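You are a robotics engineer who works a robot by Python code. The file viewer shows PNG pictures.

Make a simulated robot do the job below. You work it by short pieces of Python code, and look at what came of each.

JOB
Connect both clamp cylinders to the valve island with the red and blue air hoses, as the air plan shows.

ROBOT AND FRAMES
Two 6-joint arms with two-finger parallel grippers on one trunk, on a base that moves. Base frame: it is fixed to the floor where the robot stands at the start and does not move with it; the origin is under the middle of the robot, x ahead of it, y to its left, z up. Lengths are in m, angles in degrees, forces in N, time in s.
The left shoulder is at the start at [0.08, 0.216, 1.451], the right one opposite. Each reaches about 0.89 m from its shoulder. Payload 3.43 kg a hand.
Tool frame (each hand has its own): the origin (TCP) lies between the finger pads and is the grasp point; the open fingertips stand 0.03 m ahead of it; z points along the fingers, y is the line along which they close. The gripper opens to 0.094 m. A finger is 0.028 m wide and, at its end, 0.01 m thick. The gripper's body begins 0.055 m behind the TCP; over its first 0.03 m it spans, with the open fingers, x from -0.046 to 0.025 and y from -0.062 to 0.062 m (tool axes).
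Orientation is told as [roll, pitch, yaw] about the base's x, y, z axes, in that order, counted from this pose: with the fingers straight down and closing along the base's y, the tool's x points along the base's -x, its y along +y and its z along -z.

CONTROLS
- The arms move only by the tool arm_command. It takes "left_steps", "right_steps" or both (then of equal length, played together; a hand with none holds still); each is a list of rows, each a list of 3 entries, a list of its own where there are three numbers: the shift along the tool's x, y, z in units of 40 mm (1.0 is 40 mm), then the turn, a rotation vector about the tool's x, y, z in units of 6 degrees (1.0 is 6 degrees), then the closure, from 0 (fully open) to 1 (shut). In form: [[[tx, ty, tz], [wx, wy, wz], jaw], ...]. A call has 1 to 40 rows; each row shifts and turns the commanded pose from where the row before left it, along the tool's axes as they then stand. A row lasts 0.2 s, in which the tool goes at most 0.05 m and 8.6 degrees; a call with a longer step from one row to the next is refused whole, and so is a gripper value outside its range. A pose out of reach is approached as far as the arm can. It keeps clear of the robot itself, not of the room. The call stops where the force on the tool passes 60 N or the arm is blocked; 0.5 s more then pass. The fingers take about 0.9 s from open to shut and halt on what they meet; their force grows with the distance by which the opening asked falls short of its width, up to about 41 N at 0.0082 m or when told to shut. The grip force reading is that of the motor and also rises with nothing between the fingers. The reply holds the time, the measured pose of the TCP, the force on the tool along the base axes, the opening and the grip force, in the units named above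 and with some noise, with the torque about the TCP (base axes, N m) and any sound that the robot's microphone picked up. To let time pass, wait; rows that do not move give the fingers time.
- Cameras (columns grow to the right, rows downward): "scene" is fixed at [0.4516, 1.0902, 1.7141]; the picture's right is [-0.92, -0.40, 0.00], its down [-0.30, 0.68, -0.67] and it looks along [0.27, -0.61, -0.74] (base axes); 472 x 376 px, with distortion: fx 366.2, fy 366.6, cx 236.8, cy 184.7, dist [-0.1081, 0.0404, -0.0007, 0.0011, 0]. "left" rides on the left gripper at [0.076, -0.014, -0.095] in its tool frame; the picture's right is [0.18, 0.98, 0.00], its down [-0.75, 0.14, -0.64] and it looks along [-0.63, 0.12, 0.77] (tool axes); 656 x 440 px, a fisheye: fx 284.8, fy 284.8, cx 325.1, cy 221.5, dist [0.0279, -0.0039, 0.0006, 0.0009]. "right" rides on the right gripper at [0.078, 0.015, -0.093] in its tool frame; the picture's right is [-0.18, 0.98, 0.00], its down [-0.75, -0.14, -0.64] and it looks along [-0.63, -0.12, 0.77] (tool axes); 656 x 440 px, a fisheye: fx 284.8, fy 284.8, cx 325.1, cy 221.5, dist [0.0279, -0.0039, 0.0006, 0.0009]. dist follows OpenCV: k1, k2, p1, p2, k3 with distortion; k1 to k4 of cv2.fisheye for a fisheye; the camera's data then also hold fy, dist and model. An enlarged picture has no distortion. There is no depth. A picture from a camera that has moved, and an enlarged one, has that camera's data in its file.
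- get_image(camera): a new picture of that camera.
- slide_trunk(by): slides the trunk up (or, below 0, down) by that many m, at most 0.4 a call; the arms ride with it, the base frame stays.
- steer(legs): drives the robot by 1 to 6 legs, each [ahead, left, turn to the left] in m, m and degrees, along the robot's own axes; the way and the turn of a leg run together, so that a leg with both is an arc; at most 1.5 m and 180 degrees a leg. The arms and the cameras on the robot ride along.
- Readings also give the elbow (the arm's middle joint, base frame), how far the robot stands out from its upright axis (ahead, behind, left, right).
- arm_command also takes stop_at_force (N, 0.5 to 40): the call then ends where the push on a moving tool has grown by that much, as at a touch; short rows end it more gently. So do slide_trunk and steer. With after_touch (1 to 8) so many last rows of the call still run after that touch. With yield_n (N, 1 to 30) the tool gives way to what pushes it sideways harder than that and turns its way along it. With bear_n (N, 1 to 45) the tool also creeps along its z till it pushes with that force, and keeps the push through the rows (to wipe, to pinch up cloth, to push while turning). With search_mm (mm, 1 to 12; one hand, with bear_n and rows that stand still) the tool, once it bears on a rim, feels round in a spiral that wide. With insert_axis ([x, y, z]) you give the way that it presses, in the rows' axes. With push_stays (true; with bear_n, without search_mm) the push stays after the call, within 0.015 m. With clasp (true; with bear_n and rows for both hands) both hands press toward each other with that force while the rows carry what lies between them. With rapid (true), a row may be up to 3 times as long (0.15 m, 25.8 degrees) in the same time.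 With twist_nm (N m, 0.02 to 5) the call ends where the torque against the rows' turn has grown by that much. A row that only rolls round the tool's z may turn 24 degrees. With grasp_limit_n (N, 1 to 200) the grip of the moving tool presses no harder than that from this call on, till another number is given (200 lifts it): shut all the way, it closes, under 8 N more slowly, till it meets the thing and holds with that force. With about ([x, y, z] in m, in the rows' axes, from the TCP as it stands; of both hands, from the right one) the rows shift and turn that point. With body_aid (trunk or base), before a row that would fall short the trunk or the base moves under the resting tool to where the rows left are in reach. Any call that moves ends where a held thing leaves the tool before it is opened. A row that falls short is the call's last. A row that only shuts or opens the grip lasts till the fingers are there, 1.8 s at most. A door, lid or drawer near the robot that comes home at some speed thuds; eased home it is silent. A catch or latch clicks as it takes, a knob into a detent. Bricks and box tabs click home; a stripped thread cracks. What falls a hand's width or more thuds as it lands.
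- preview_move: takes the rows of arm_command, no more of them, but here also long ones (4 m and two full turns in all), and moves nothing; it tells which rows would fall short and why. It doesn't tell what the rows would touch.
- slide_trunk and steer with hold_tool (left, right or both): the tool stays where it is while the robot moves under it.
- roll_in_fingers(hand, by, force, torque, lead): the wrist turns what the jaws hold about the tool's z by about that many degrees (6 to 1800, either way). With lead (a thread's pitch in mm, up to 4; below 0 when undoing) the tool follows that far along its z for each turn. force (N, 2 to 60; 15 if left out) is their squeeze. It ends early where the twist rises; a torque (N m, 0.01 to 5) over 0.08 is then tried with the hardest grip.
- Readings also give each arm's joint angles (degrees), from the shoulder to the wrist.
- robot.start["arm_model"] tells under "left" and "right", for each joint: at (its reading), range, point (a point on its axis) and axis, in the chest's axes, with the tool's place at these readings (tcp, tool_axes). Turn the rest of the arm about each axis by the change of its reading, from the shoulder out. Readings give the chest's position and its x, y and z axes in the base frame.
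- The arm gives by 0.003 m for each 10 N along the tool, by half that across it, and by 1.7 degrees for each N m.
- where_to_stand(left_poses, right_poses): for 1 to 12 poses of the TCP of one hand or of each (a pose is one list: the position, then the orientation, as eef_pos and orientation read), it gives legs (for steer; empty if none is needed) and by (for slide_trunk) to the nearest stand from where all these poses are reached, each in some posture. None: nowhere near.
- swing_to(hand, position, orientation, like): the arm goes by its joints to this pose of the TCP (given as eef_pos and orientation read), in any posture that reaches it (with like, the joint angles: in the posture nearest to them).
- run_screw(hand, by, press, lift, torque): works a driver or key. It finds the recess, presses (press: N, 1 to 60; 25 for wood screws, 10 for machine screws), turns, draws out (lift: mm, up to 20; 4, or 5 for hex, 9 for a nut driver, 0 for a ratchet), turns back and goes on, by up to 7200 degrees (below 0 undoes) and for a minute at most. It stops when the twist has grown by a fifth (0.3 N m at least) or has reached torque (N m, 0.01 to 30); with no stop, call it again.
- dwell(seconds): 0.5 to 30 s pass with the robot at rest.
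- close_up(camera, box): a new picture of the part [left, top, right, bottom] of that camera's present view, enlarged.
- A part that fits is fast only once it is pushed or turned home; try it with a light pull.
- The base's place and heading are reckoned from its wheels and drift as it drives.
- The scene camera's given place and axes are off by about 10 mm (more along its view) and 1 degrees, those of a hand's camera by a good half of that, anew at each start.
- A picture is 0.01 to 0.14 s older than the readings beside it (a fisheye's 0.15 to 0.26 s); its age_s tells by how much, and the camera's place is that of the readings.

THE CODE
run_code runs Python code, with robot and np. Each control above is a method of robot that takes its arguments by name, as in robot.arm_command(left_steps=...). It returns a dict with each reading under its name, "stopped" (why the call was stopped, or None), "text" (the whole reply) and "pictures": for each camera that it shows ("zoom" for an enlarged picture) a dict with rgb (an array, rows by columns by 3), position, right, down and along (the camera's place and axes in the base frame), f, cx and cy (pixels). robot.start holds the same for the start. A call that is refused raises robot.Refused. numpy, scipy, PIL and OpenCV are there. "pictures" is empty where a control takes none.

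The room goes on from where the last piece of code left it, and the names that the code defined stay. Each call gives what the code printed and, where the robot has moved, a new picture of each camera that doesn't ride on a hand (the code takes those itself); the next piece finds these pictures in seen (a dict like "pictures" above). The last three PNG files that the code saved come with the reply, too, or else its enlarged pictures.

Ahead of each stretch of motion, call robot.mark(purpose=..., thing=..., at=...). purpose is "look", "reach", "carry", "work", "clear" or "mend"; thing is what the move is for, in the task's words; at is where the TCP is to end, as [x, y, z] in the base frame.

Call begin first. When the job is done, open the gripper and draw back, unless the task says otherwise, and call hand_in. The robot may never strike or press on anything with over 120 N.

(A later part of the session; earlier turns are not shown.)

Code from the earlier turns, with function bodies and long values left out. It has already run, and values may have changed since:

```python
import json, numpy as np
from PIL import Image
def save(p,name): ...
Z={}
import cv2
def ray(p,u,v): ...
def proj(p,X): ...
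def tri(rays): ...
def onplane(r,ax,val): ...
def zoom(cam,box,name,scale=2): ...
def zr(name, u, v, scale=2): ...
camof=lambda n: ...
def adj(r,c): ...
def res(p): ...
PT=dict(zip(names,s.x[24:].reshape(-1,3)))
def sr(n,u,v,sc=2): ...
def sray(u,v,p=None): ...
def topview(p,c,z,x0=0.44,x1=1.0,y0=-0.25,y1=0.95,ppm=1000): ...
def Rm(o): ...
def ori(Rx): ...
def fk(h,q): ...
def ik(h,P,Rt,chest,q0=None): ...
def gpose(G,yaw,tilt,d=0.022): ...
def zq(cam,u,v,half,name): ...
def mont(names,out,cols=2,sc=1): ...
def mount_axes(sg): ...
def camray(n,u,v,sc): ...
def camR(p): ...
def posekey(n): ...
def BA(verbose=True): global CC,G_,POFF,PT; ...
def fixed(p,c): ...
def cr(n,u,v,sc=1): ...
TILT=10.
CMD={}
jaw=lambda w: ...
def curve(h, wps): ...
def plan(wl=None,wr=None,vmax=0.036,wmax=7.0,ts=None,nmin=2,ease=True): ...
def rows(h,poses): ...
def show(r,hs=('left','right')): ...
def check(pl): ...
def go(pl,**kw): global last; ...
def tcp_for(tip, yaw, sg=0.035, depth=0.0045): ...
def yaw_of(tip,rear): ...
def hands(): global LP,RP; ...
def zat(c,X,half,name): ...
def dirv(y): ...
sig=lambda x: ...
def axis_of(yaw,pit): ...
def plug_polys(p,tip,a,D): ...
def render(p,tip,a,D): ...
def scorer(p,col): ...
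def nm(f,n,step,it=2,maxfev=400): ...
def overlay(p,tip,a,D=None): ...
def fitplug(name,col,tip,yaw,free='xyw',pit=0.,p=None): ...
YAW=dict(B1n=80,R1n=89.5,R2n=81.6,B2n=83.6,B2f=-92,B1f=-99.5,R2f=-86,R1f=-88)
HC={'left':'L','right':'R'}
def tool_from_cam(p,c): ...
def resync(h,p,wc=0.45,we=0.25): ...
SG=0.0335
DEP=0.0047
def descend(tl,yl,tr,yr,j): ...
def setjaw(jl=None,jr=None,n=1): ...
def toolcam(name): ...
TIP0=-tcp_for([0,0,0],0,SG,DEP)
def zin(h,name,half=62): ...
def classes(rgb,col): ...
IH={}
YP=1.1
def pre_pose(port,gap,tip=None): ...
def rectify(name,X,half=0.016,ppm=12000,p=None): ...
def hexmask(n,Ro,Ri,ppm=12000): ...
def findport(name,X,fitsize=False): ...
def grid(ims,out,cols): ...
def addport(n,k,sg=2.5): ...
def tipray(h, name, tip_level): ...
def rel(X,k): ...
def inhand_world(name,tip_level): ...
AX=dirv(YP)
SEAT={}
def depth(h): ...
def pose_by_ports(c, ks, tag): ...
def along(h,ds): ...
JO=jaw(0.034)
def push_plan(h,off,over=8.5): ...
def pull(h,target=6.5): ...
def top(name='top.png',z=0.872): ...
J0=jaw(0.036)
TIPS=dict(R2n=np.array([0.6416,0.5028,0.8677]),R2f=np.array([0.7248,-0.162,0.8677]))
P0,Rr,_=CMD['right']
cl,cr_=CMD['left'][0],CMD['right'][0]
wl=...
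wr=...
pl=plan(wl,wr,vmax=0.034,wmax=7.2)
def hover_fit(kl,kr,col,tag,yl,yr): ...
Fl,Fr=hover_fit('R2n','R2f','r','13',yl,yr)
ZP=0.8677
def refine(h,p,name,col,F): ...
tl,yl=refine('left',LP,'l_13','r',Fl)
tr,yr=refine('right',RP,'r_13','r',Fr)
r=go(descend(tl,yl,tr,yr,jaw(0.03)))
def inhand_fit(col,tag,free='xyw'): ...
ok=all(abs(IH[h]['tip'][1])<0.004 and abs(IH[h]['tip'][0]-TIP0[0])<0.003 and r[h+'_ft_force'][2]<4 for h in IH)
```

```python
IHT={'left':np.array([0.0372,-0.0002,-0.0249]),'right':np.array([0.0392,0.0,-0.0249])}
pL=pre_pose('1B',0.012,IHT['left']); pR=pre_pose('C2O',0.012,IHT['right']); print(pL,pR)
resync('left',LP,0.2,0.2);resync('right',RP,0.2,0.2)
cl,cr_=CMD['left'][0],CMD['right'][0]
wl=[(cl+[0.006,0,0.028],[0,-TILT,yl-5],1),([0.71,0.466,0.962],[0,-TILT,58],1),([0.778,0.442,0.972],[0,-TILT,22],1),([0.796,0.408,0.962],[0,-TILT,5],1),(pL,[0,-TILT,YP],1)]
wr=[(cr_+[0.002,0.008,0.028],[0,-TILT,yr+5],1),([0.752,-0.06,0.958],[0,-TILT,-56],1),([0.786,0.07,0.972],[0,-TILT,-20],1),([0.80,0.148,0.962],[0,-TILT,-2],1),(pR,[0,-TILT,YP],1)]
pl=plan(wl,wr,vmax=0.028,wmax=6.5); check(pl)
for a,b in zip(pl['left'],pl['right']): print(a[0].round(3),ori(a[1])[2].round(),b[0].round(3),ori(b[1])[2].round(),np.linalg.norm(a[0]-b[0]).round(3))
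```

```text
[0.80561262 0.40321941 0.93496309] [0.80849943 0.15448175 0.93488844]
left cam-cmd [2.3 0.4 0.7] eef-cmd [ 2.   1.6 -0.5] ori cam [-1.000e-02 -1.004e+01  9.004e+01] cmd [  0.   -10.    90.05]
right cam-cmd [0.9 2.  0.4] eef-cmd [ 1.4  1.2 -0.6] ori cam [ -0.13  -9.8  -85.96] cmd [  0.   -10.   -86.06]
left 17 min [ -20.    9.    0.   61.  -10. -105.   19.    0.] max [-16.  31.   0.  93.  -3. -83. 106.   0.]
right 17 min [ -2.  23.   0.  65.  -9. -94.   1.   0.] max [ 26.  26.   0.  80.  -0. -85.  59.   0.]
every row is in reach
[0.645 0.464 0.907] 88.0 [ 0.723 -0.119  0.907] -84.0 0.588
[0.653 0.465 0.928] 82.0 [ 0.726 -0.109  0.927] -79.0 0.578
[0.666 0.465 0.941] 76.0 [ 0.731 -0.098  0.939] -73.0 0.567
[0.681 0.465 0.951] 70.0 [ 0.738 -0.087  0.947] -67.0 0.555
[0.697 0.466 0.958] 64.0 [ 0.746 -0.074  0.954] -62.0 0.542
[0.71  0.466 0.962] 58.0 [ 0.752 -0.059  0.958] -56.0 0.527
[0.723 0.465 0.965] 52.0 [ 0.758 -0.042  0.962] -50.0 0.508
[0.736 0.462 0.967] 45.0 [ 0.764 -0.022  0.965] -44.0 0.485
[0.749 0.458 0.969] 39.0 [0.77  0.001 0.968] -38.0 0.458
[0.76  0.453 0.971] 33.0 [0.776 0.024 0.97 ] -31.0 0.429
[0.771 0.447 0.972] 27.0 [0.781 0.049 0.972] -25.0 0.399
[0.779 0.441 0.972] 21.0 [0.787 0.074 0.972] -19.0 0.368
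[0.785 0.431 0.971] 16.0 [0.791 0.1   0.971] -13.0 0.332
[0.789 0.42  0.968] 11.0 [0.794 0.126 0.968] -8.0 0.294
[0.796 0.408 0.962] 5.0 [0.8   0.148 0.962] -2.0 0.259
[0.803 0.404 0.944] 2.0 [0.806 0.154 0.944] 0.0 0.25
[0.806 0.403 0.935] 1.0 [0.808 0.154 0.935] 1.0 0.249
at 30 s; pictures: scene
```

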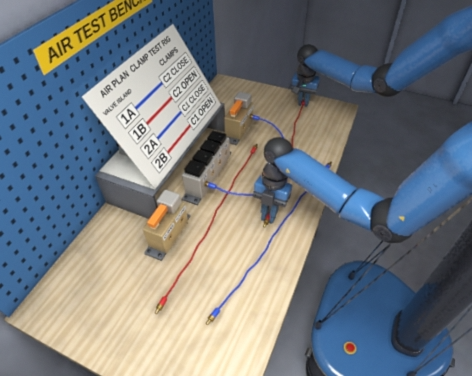

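```python
robot.mark(purpose='carry',thing='red air hose',at=list(map(float,pL)))
go(pl)
hands()
zin('left','l_16a');zin('right','r_16a')
dl=pose_by_ports('L',['2A','2B'],'16'); dr_=pose_by_ports('R',['2B'],'16'); print(dl*1000,dr_*1000)
mont(['l_16a','r_16a'],'m1.png')
zat('S',PT['1B']-[0.012,0,0],12,'s_16a'); zat('S',PT['C2O']-[0.012,0,0],12,'s_16b'); mont(['s_16a','s_16b'],'m2.png',sc=2)
```

```text
t 33.9 stopped None
left [0.8062, 0.403, 0.9356] [-0.2, -9.9, 1.0] F [0.2, -0.3, -0.2] T [0.0, -0.01, 0.01] w 0.0143 gf 41.3 err mm [ 0.6 -0.2  0.6] q [-18.0, 31.3, 0.0, 61.4, -3.1, -83.3, 18.9]
right [0.8071, 0.1553, 0.9343] [0.0, -10.1, 0.9] F [0.1, -0.4, -0.6] T [-0.04, -0.04, 0.0] w 0.014 gf 41.1 err mm [-1.4  0.8 -0.6] q [-1.8, 26.1, 0.0, 69.6, -0.1, -85.6, 1.2]
  > left joints allow a turn about the tool's z of: [190.0, -150.0]
  > right joints allow a turn about the tool's z of: [170.0, -170.0]
chest [0.178, 0.3509, 1.4511]
2A 0.06 [-0.   -1.    0.08]
2B 0.66 [-0.   -1.25 -0.25]
2B 0.54 [ 0.   -0.08  0.58]
[ 0.37876073  0.92751911 -0.21263253] [-0.1897684  -0.12577181 -0.41097377]
at 34 s; pictures: scene, h.png, m1.png, m2.png
```

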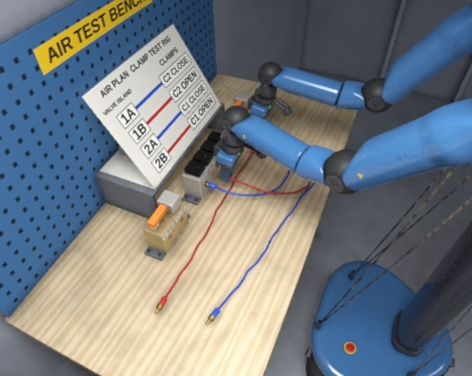

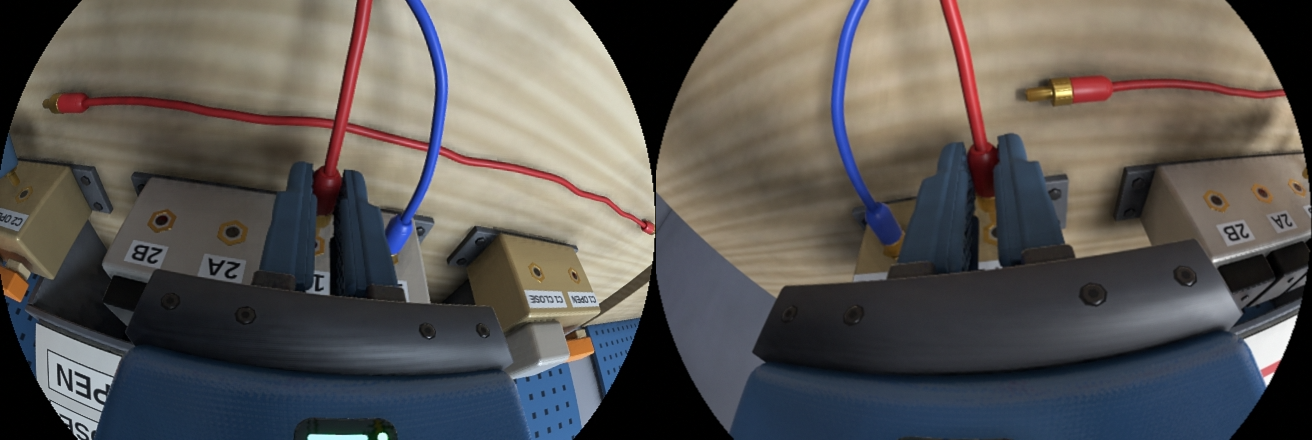

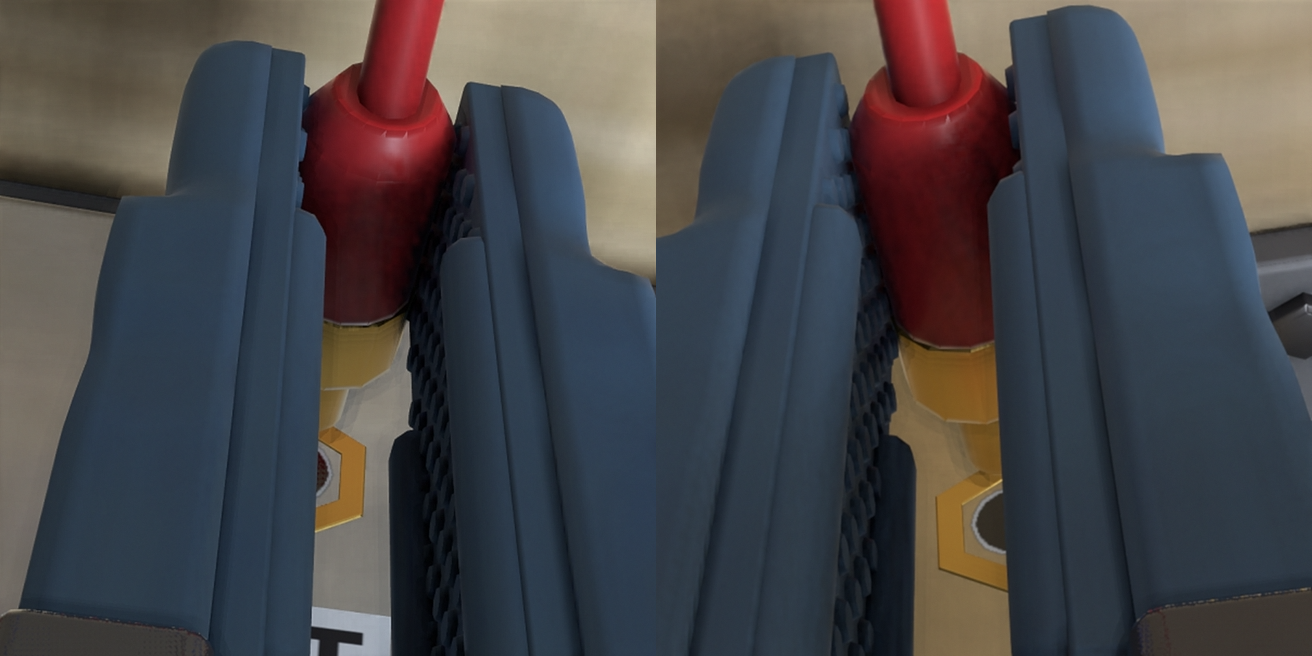

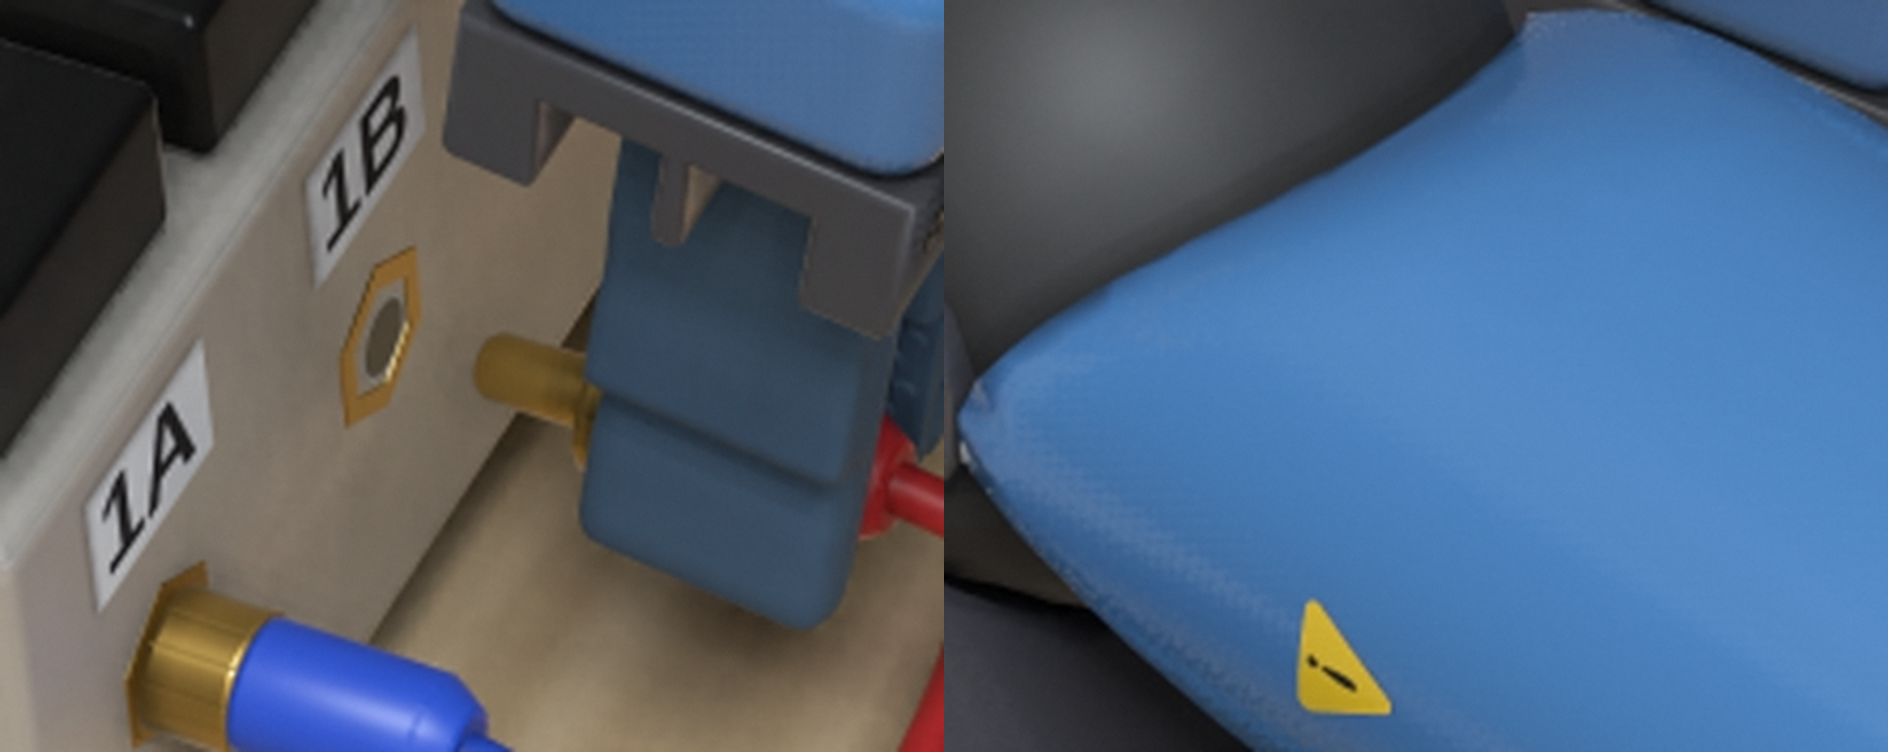

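```python
def pose_by_ports2(c,items,prior=0.001):
    A=np.zeros((3,3));b=np.zeros(3); ims=[]
    for k,n in items:
        if n not in Z: zat(c,PT[k],26,n)
        F=findport(n,PT[k]-0.0003*AX); X=F['X']+0.0003*AX; ims.append(F['im'])
        o=fixed(Z[n],c)['position']; d=(X-o)/np.linalg.norm(X-o); M=np.eye(3)-np.outer(d,d); A+=M/0.0002**2; b+=M@(PT[k]-X)/0.0002**2
        print(k,round(F['q'],2),rel(X,k))
    A+=np.eye(3)/prior**2
    return np.linalg.solve(A,b),ims
def offsets(h,k,n,others,tag,sn=None,suv=None):
    c=HC[h]; d,ims=pose_by_ports2(c,[(k,n)]+[(o,c.lower()+'_'+tag+o) for o in others])
    off=rel(inhand_world(n,IHT[h])+d,k); print(h,'shift',(d*1000).round(1),'tip rel port',off)
    if sn:
        o,dd=tipray(h,n,IHT[h]); X,e=tri([(o+d,dd),cr(sn,*suv,2)]); print('  with second view',rel(X,k),np.round(e,4))
    return off,ims
offL,i1=offsets('left','1B','l_16a',['2A','2B'],'16','s_16a',(486,364))
offR,i2=offsets('right','C2O','r_16a',['2B','2A'],'16')
grid(i1+i2,'m1.png',3)
zat('L',PT['C2O']-[0.008,0,0],13,'l_16c')
a=overlay(toolcam('l_16a'),IHT['left'],np.array([1.,0,0])); b=overlay(toolcam('r_16a'),IHT['right'],np.array([1.,0,0]))
Image.fromarray(np.hstack([a,b,Z['l_16c']['rgb']])).save('m2.png')
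```

```text
1B 0.14 [-0.   -1.    0.42]
2A 0.06 [-0.   -1.    0.08]
2B 0.66 [-0.   -1.25 -0.25]
left shift [ 0.2  1.  -0.2] tip rel port [-13.14   0.26   1.56]
  with second view [-12.74   0.41   0.99] [0.0002 0.0002]
C2O 0.12 [-0.    0.67  0.25]
2B 0.54 [ 0.   -0.08  0.58]
2A 0.66 [ 0.   -0.33  0.83]
right shift [-0.5 -0.6 -0.1] tip rel port [-12.82   0.34  -0.3 ]
at 34 s; pictures: m1.png, m2.png
```

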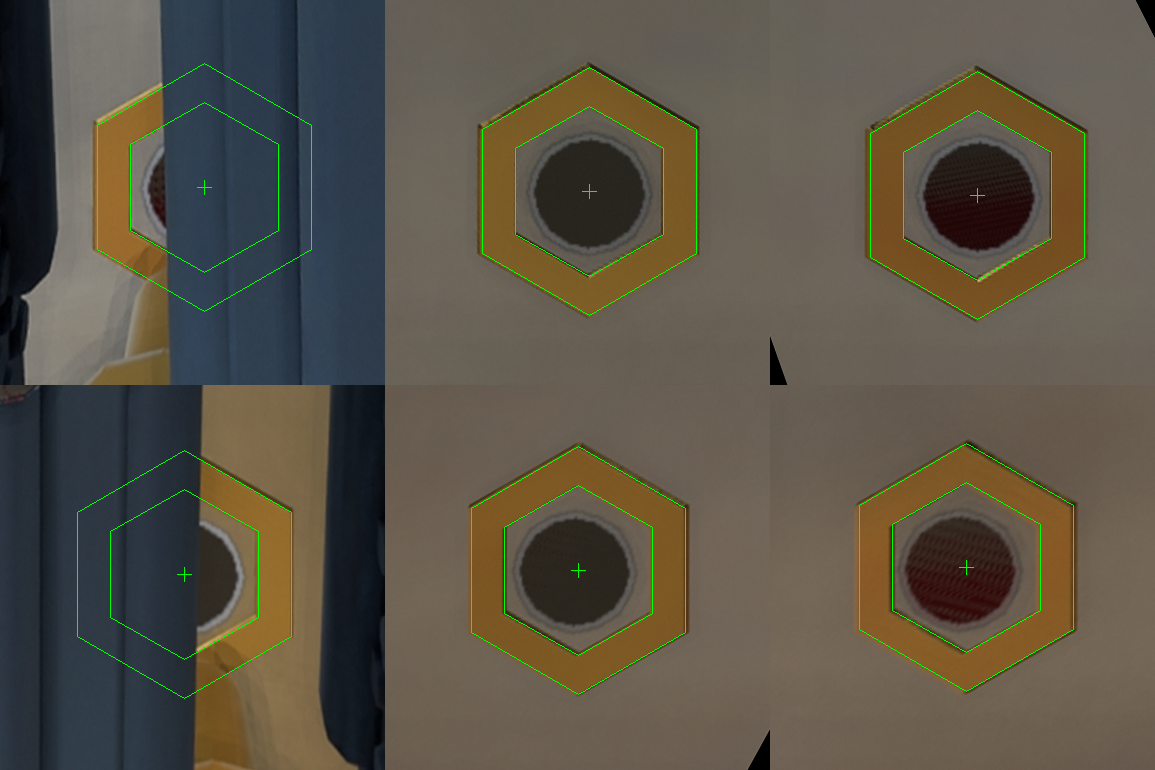

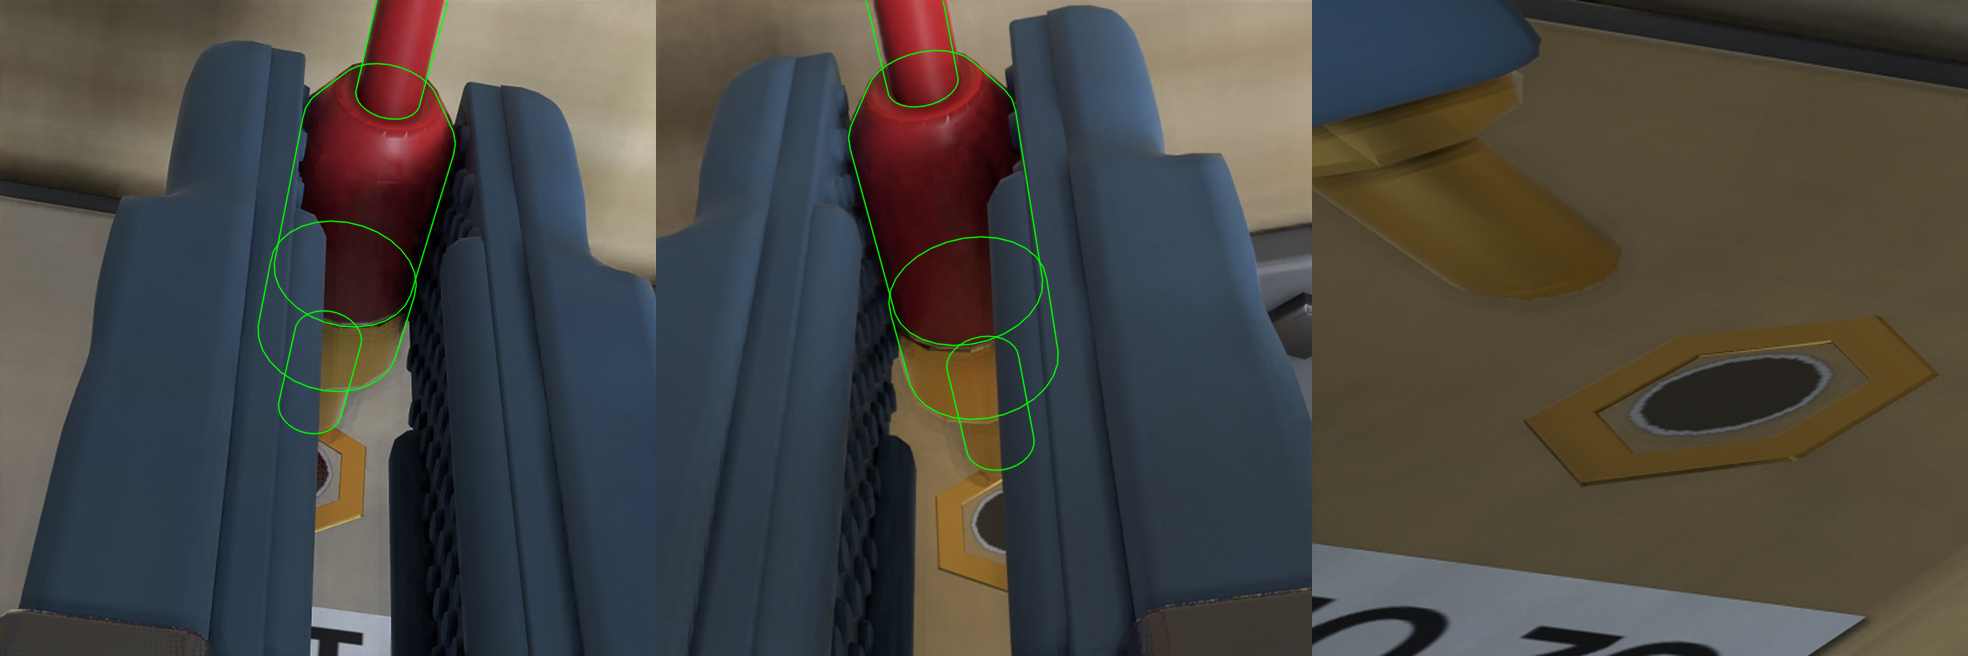

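```python
IHT['right']=np.array([0.0395,0.0003,-0.0248]); IHT['left']=np.array([0.0369,-0.0002,-0.0249])
def second_view(h,k,n,n2,tipuv,portuv,sc=1):
    d,_=pose_by_ports2(HC[h],[(k,n)],0.0003); o,dd=tipray(h,n,IHT[h])
    o2,d2=cr(n2,*tipuv,sc); o3,d3=cr(n2,*portuv,sc); v=PT[k]-o3; sh=v-(v@d3)*d3
    F=findport(n,PT[k]-0.0003*AX); sh1=PT[k]-(F['X']+0.0003*AX)
    X,e=tri([(o+sh1,dd),(o2+sh,d2)]); print(h,'two views',rel(X,k),np.round(e,4))
second_view('right','C2O','r_16a','l_16c',(240,266),(418,395))
second_view('left','1B','l_16a','s_16a',(486,364),(385,337),2)
pl=push_plan('left',[-12.9,0.4,1.1])
robot.mark(purpose='work',thing='red air hose into valve port 1B',at=list(map(float,SEAT['left'])))
r=go(pl,stop_at_force=26); depth('left')
def seatcheck(h,k,others,tag):
    hands(); n=h[0]+'_'+tag+'a'; zin(h,n); c=HC[h]
    d,_=pose_by_ports2(c,[(o,c.lower()+'_'+tag+o) for o in others]); off=rel(inhand_world(n,IHT[h])+d,k); print('tip rel port',off)
    zat(c,PT[k],25,h[0]+'_'+tag+'b'); return off
seatcheck('left','1B',['2A','2B'],'17'); mont(['l_17a','l_17b'],'m1.png')
```

```text
C2O 0.12 [-0.    0.67  0.25]
right two views [-13.09   0.64   0.33] [0.0002 0.0002]
1B 0.14 [-0.   -1.    0.42]
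left two views [-12.2    0.28   0.55] [0.0003 0.0003]
t 36.5 stopped None
left [0.8317, 0.4026, 0.9349] [0.1, -9.0, 1.3] F [-17.0, 1.7, 3.1] T [0.07, 0.2, 0.06] w 0.0143 gf 40.6 err mm [-9.3 -0.9  1. ] q [-17.0, 38.9, 0.0, 47.5, -2.9, -78.1, 18.3]
right [0.8032, 0.155, 0.9366] [0.1, -10.3, 0.9] F [0.2, 0.2, -0.5] T [-0.01, 0.02, 0.03] w 0.014 gf 40.7 err mm [-5.3  0.5  1.7] q [-1.8, 26.1, 0.0, 69.6, -0.1, -85.7, 1.2]
  > left joints allow a turn about the tool's z of: [190.0, -150.0]
  > heard: snap
chest [0.1735, 0.3502, 1.451]
left rel seat mm [-0.8 -0.7  1. ]
2A 0.13 [ 0.   -0.75 -3.  ]
2B 0.69 [-0.   -0.92 -3.08]
tip rel port [13.64 -0.52 -0.18]
at 36 s; pictures: scene, h.png, m1.png
```

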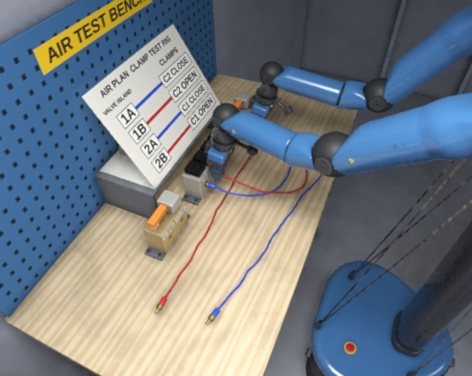

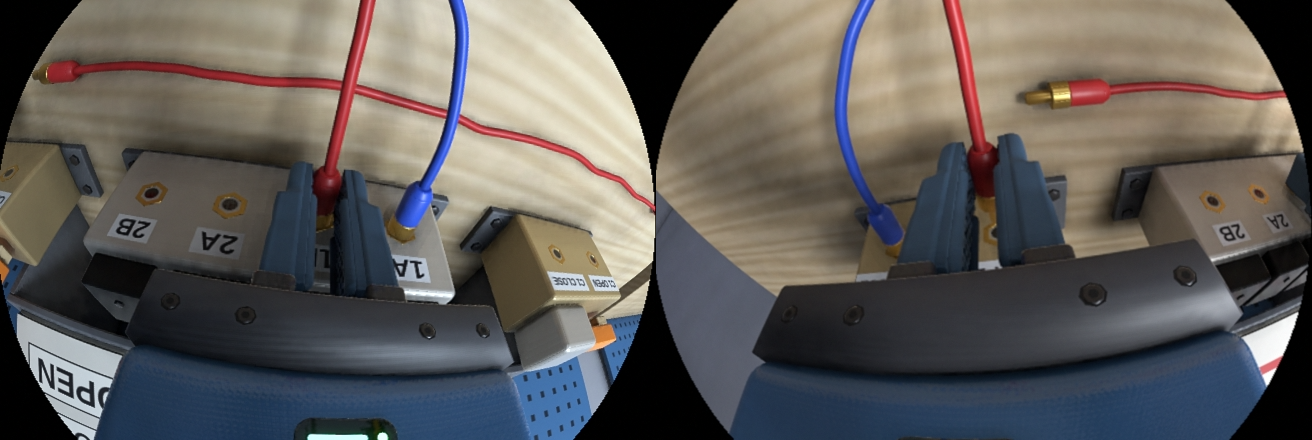

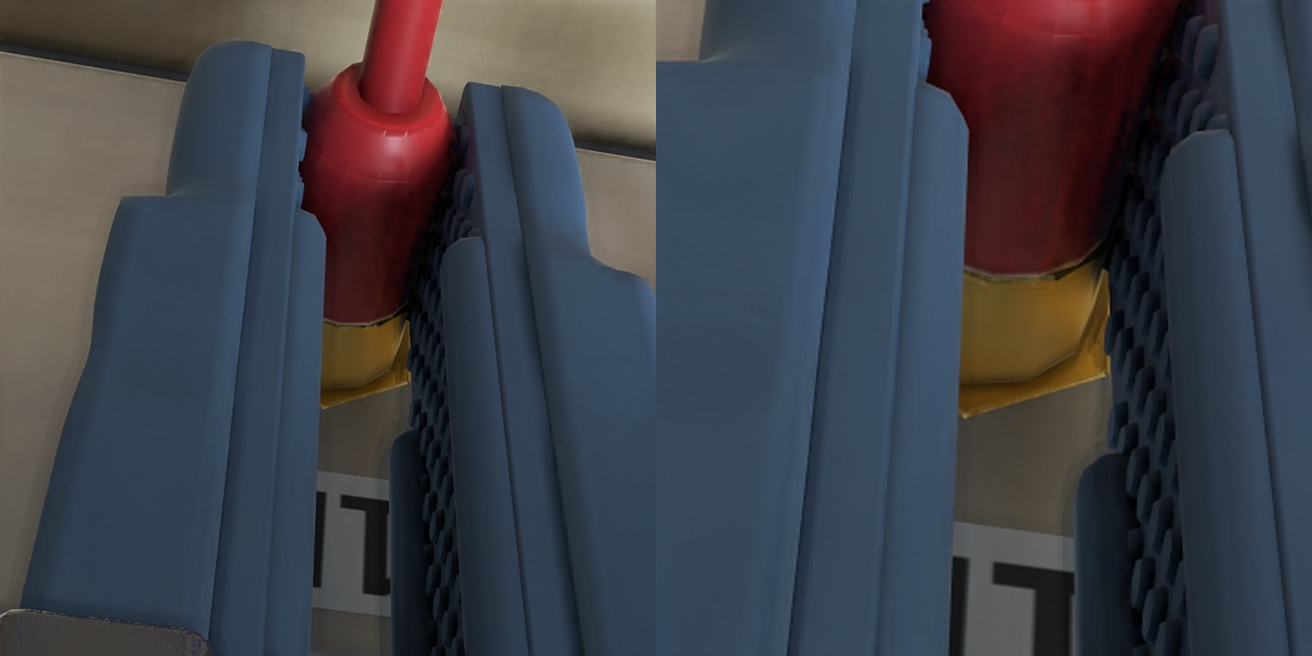

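```python
JO=jaw(0.030)
def pull_release(h,k,others,tag,thing):
    robot.mark(purpose='work',thing=thing+', light pull',at=list(map(float,SEAT[h])))
    r=pull(h); off=seatcheck(h,k,others,tag); f=float(np.array(r[h+'_ft_force'])@AX)
    good=f>3.5 and off[0]>12.6; print('holds',good,round(f,1))
    if good:
        robot.mark(purpose='clear',thing=thing,at=list(map(float,SEAT[h])))
        P0,Rr,_=CMD[h]; go({h:[(P0+0.0015*AX,Rr,JO),(P0+0.0025*AX,Rr,JO)]})
    return good
if pull_release('left','1B',['2A','2B'],'18','red air hose at valve port 1B'):
    hands(); zin('right','r_19a'); zin('left','l_19a'); offR,_=offsets('right','C2O','r_19a',['2B','2A'],'19')
    off=[-13.0,(offR[1]+0.64)/2,(offR[2]+0.33)/2]; print(off)
    if abs(off[1])<2 and abs(off[2])<2:
        pl=push_plan('right',off)
        robot.mark(purpose='work',thing='red air hose into clamp port C2 OPEN',at=list(map(float,SEAT['right'])))
        r=go(pl,stop_at_force=26); depth('right'); seatcheck('right','C2O',['2B','2A'],'20'); mont(['l_18b','l_19a','r_20a','r_20b'],'m1.png')
```

```text
t 37.4 stopped None
left [0.8324, 0.4028, 0.9343] [-0.1, -10.2, 1.1] F [6.1, 1.0, -0.5] T [0.04, -0.11, 0.04] w 0.0143 gf 41.2 err mm [ 4.4 -0.4  0.4] q [-17.3, 36.3, 0.0, 52.6, -3.2, -79.1, 18.5]
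right [0.8084, 0.1551, 0.9341] [0.1, -9.9, 0.9] F [-1.1, -1.1, -0.3] T [-0.02, 0.0, 0.04] w 0.014 gf 41.0 err mm [-0.1  0.6 -0.8] q [-1.8, 26.1, 0.0, 69.7, -0.1, -85.7, 1.2]
  > left joints allow a turn about the tool's z of: [190.0, -150.0]
chest [0.1808, 0.3508, 1.4499]
left rel seat mm [-0.1 -0.5  0.4]
2A 0.17 [-0.    0.08 -0.75]
2B 0.71 [-0.    0.17 -0.75]
tip rel port [12.91 -0.31  0.53]
holds True 6.1
t 38.4 stopped None
left [0.8287, 0.4025, 0.9352] [-0.1, -10.2, 1.1] F [0.5, 0.3, 0.3] T [-0.02, 0.02, -0.02] w 0.0304 gf 0.1 err mm [-1.8 -0.8  1.3] q [-17.4, 36.3, 0.0, 52.2, -3.2, -78.9, 18.6]
right [0.8073, 0.1546, 0.9349] [0.1, -9.9, 0.9] F [0.3, 0.0, 0.0] T [-0.01, -0.01, 0.0] w 0.014 gf 40.6 err mm [-1.2  0.1  0. ] q [-1.8, 26.1, 0.0, 69.6, -0.1, -85.7, 1.2]
  > left joints allow a turn about the tool's z of: [190.0, -150.0]
chest [0.1786, 0.3505, 1.4513]
C2O 0.11 [-0.    0.75 -0.25]
2B 0.52 [-0.   -1.5   0.08]
2A 0.73 [ 0.   -2.08  0.17]
right shift [-1.7 -0.5  1.4] tip rel port [-13.76   0.5    0.37]
[-13.0, np.float64(0.5700000000000001), np.float64(0.35)]
t 41.0 stopped None
left [0.8274, 0.4022, 0.9373] [-0.1, -10.3, 1.2] F [-0.3, 0.0, -0.2] T [0.01, 0.04, -0.01] w 0.0304 gf 0.1 err mm [-3.1 -1.1  3.4] q [-17.4, 36.4, 0.0, 52.2, -3.2, -78.8, 18.6]
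right [0.8354, 0.1545, 0.9354] [0.1, -9.1, 1.0] F [-16.8, 1.4, 3.0] T [0.04, 0.22, 0.0] w 0.0143 gf 41.2 err mm [-8.6 -0.1  0.9] q [-1.7, 33.1, 0.0, 57.6, -0.1, -81.7, 0.8]
  > right joints allow a turn about the tool's z of: [170.0, -170.0]
  > heard: snap
chest [0.1749, 0.3515, 1.4517]
right rel seat mm [-0.1  0.1  0.9]
2B 0.53 [0.   0.92 1.17]
2A 0.21 [-0.    0.83  1.17]
tip rel port [14.35  0.79 -0.83]
at 41 s; pictures: scene, h.png, m1.png
```

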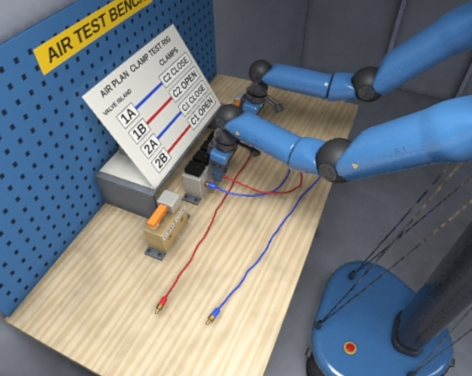

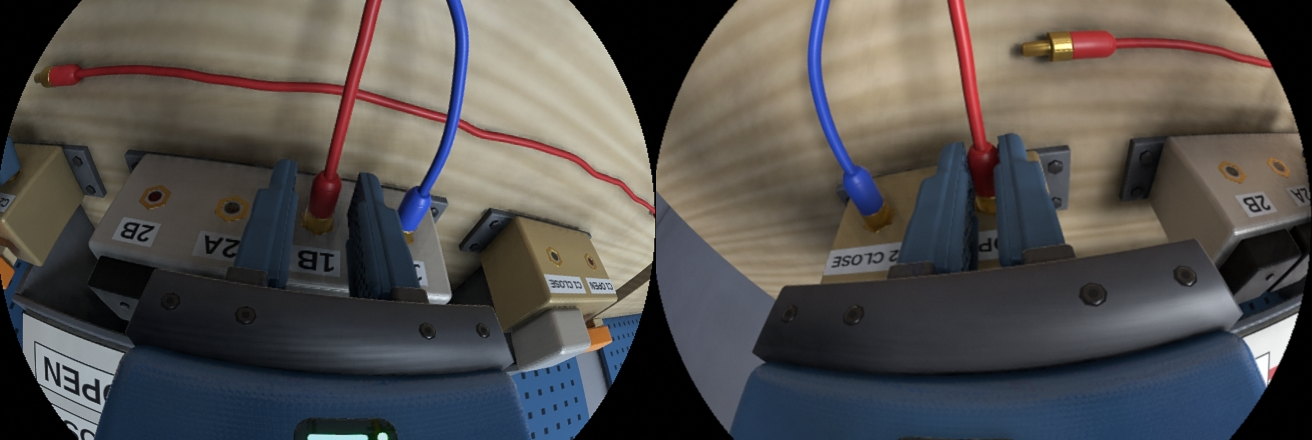

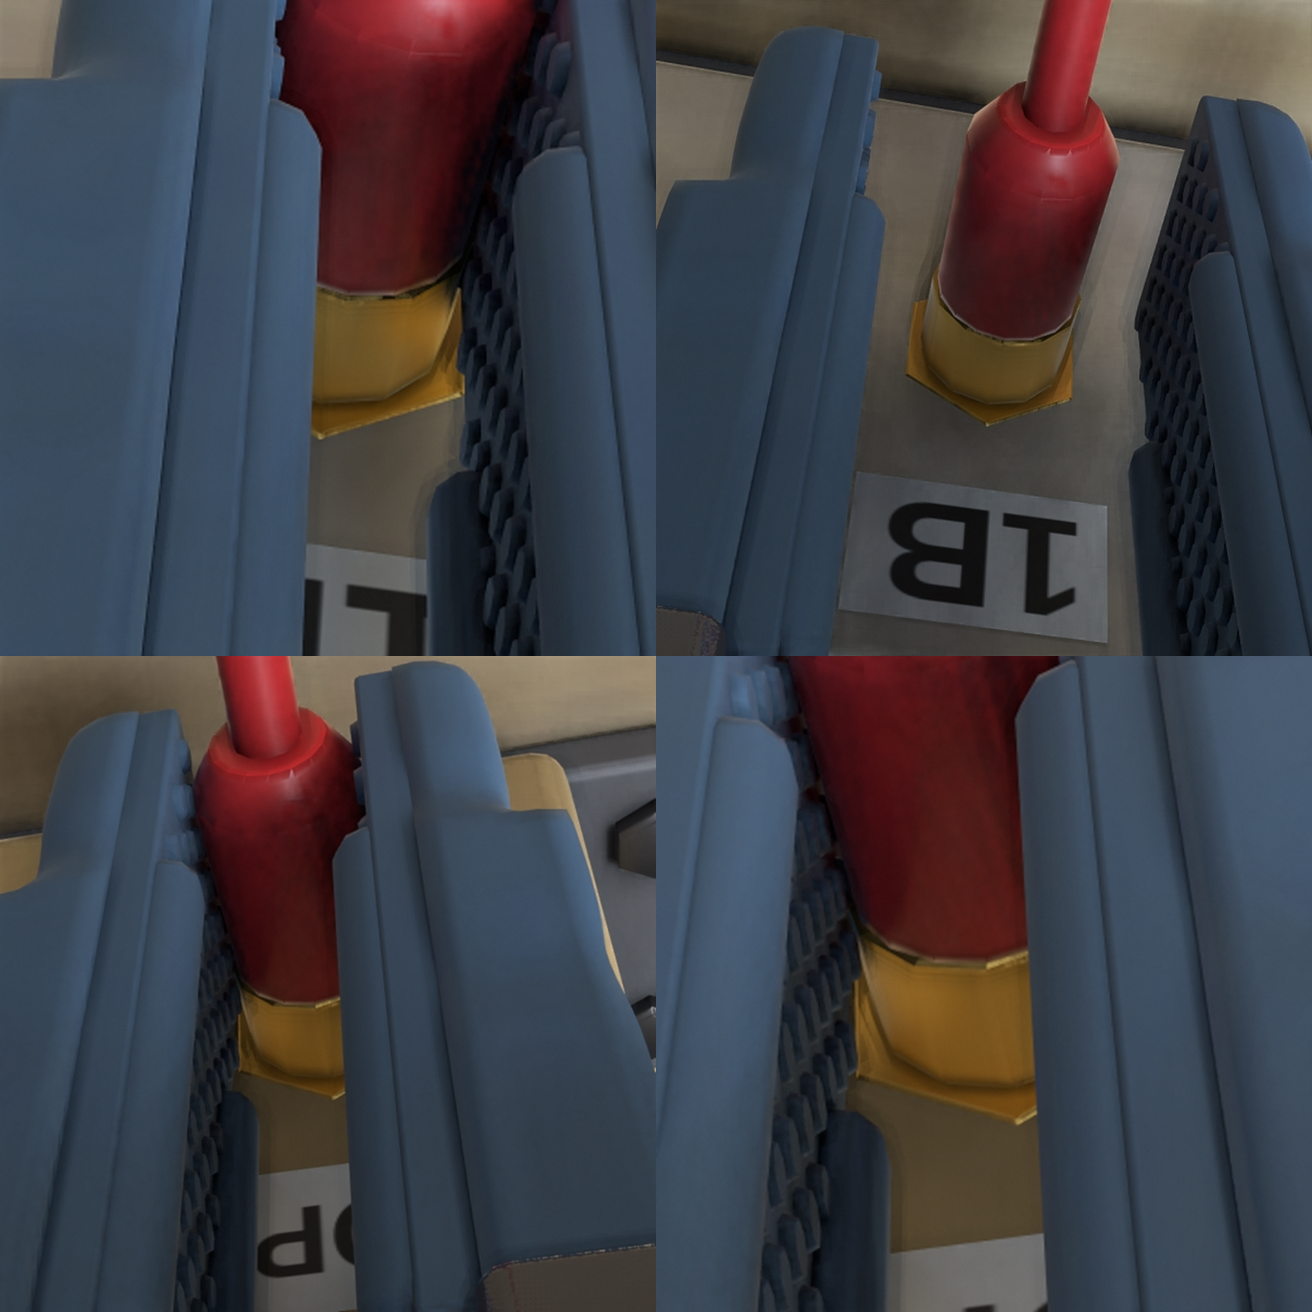

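```python
if pull_release('right','C2O',['2B','2A'],'21','red air hose at clamp port C2 OPEN'):
    hands(); zin('right','r_22a'); Image.fromarray(Z['r_22a']['rgb']).save('m2.png')
    zat('R',PT['R1f']-0.024*dirv(-88.6),55,'r_22b'); F=fitplug('r_22b','r',PT['R1f'],-88.6); print(F['tip'],F['yaw'])
    zat('S',PT['R1n']-0.024*dirv(90),14,'s_22'); F2=fitplug('s_22','r',PT['R1n'],90.6); print(F2['tip'],F2['yaw'])
    TIPS.update(R1f=(F['tip']+PT['R1f'])/2,R1n=PT['R1n'].copy()); yl,yr=90.7,F['yaw']
    tl=tcp_for(TIPS['R1n'],yl,SG,DEP)+[0,0,0.04]; tr=tcp_for(TIPS['R1f'],yr,SG,DEP)+[0,0,0.04]; print(tl,tr)
    cl,cr_=CMD['left'][0],CMD['right'][0]; J0=jaw(0.034)
    wl=[(cl+[-0.008,0,0.034],[0,-TILT,YP],JO),([0.79,0.47,0.985],[0,-TILT,20],JO),([0.786,0.76,0.965],[0,-TILT,78],J0),(tl,[0,-TILT,yl],J0)]
    wr=[(cr_+[-0.008,0,0.034],[0,-TILT,YP],JO),([0.803,0.172,0.978],[0,-TILT,-20],JO),([0.797,0.216,0.96],[0,-TILT,-76],J0),(tr,[0,-TILT,yr],J0)]
    pl=plan(wl,wr,vmax=0.036,wmax=7.2); check(pl)
    for a,b in zip(pl['left'],pl['right']): print(a[0].round(3),ori(a[1])[2].round(),b[0].round(3),ori(b[1])[2].round(),np.linalg.norm(a[0]-b[0]).round(3))
```

```text
t 42.0 stopped None
left [0.8311, 0.4031, 0.9322] [0.0, -10.1, 1.3] F [0.2, -0.3, -0.2] T [-0.01, 0.02, 0.01] w 0.0304 gf 0.1 err mm [ 0.6 -0.2 -1.7] q [-17.4, 36.4, 0.0, 52.2, -3.2, -78.9, 18.6]
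right [0.8354, 0.1545, 0.933] [-0.1, -10.3, 1.2] F [8.1, 2.2, -3.4] T [0.02, -0.08, 0.06] w 0.0143 gf 41.0 err mm [ 4.3  0.2 -1.5] q [-1.7, 30.9, 0.0, 61.7, -0.2, -82.2, 0.9]
  > right joints allow a turn about the tool's z of: [170.0, -170.0]
chest [0.1818, 0.3504, 1.4505]
right rel seat mm [-0.1  0.1 -1.5]
2B 0.54 [-0.   -1.58  1.33]
2A 0.25 [ 0.   -1.83  1.25]
tip rel port [14.19  0.38 -0.47]
holds True 8.1
t 43.3 stopped None
left [0.8299, 0.4028, 0.9339] [-0.1, -10.2, 1.2] F [-0.5, 0.3, -0.4] T [0.05, 0.02, 0.01] w 0.0304 gf 0.1 err mm [-0.6 -0.5  0. ] q [-17.4, 36.4, 0.0, 52.2, -3.2, -78.8, 18.6]
right [0.8336, 0.1555, 0.934] [-0.2, -9.9, 1.2] F [-0.1, -0.3, -0.8] T [0.0, 0.01, 0.02] w 0.0303 gf 0.1 err mm [ 0.   1.1 -0.5] q [-1.8, 31.2, 0.0, 61.2, -0.4, -82.5, 1.0]
  > right joints allow a turn about the tool's z of: [170.0, -170.0]
chest [0.179, 0.3499, 1.4514]
[0.79859237 0.18198693 0.86768304] -88.63917062748703
[0.78597576 0.85328135 0.86764436] 90.75825731627101
[0.78671472 0.81520937 0.93255999] [0.79749632 0.2194247  0.93259867]
left 16 min [-17.  25.   0.  47.  -9. -97.  18.   0.] max [ 22.  39.   0.  80.  -3. -82.  70.   0.]
right 16 min [-12.  27.   0.  56. -10. -96.   1.   0.] max [ -2.  34.   0.  77.  -0. -86. 101.   0.]
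every row is in reach
[0.827 0.403 0.952] 1.0 [0.83  0.154 0.953] 1.0 0.249
[0.812 0.412 0.976] 4.0 [0.818 0.157 0.973] -2.0 0.255
[0.8   0.433 0.982] 10.0 [0.81  0.163 0.976] -9.0 0.27
[0.792 0.455 0.984] 16.0 [0.805 0.169 0.978] -16.0 0.287
[0.79  0.481 0.985] 23.0 [0.802 0.174 0.978] -23.0 0.307
[0.789 0.512 0.984] 30.0 [0.801 0.18  0.978] -30.0 0.332
[0.788 0.546 0.983] 37.0 [0.8   0.187 0.977] -37.0 0.36
[0.787 0.581 0.982] 43.0 [0.799 0.193 0.975] -43.0 0.388
[0.787 0.615 0.98 ] 50.0 [0.798 0.198 0.973] -49.0 0.417
[0.786 0.65  0.977] 56.0 [0.798 0.203 0.971] -55.0 0.447
[0.786 0.685 0.974] 63.0 [0.797 0.208 0.968] -61.0 0.477
[0.786 0.719 0.971] 70.0 [0.797 0.212 0.965] -68.0 0.507
[0.786 0.753 0.966] 76.0 [0.797 0.215 0.961] -75.0 0.538
[0.786 0.784 0.955] 83.0 [0.797 0.218 0.951] -81.0 0.567
[0.787 0.805 0.94 ] 88.0 [0.797 0.219 0.939] -86.0 0.587
[0.787 0.815 0.933] 91.0 [0.797 0.219 0.933] -89.0 0.596
at 43 s; pictures: scene, h.png, m2.png
```

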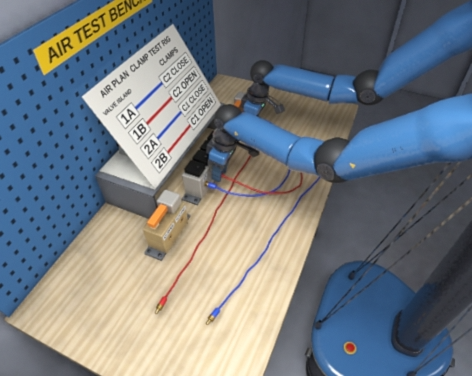

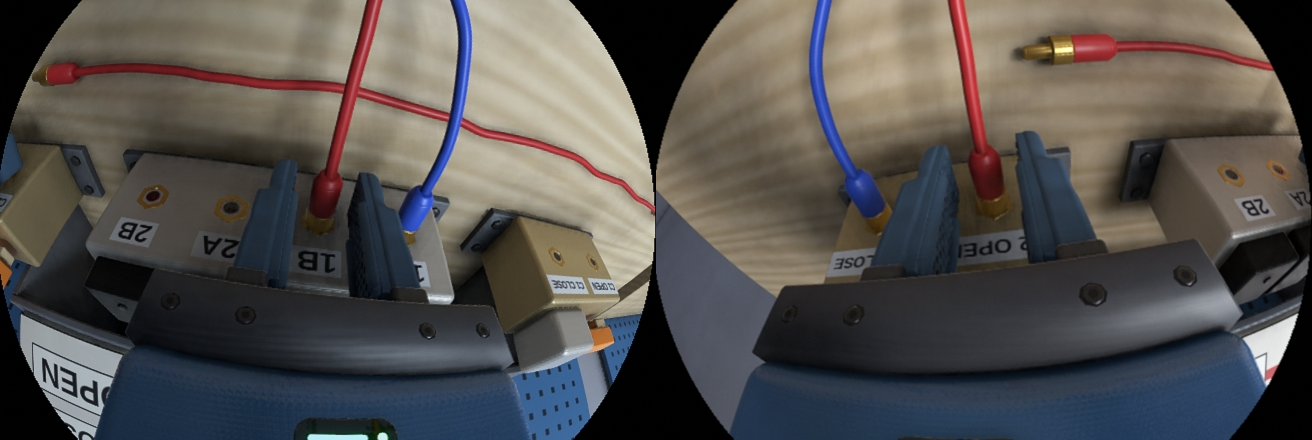

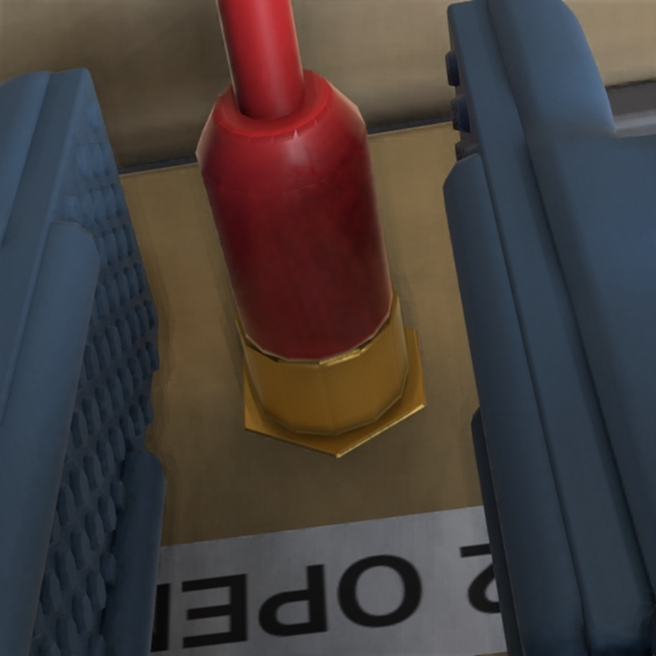

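```python
robot.mark(purpose='reach',thing='second red air hose',at=list(map(float,tl)))
go(pl)
Fl,Fr=hover_fit('R1n','R1f','r','23',yl,yr)
top()
```

```text
t 47.2 stopped None
left [0.7857, 0.8123, 0.9338] [0.0, -9.9, 90.7] F [0.3, -0.8, -0.5] T [-0.03, -0.04, -0.03] w 0.0342 gf 0.1 err mm [-1.  -2.9  1.2] q [21.5, 38.5, 0.0, 48.4, -9.3, -83.4, 69.7]
right [0.7965, 0.2202, 0.9325] [0.0, -10.3, -88.8] F [-0.2, -0.3, 0.1] T [0.03, -0.01, 0.0] w 0.0342 gf 0.2 err mm [-1.   0.8 -0.1] q [-12.5, 33.9, 0.0, 56.1, -10.0, -92.0, 101.3]
  > left joints allow a turn about the tool's z of: [240.0, -100.0]
  > right joints allow a turn about the tool's z of: [70.0, -270.0]
chest [0.1788, 0.35, 1.4514]
R1n [0.787  0.8535 0.8676] [0.8 0.4 0. ] 90.9
R1f [0.7979 0.1818 0.8677] [-0.5  0.3  0. ] -89.0
at 47 s; pictures: scene, h.png, m1.png, top.png
```

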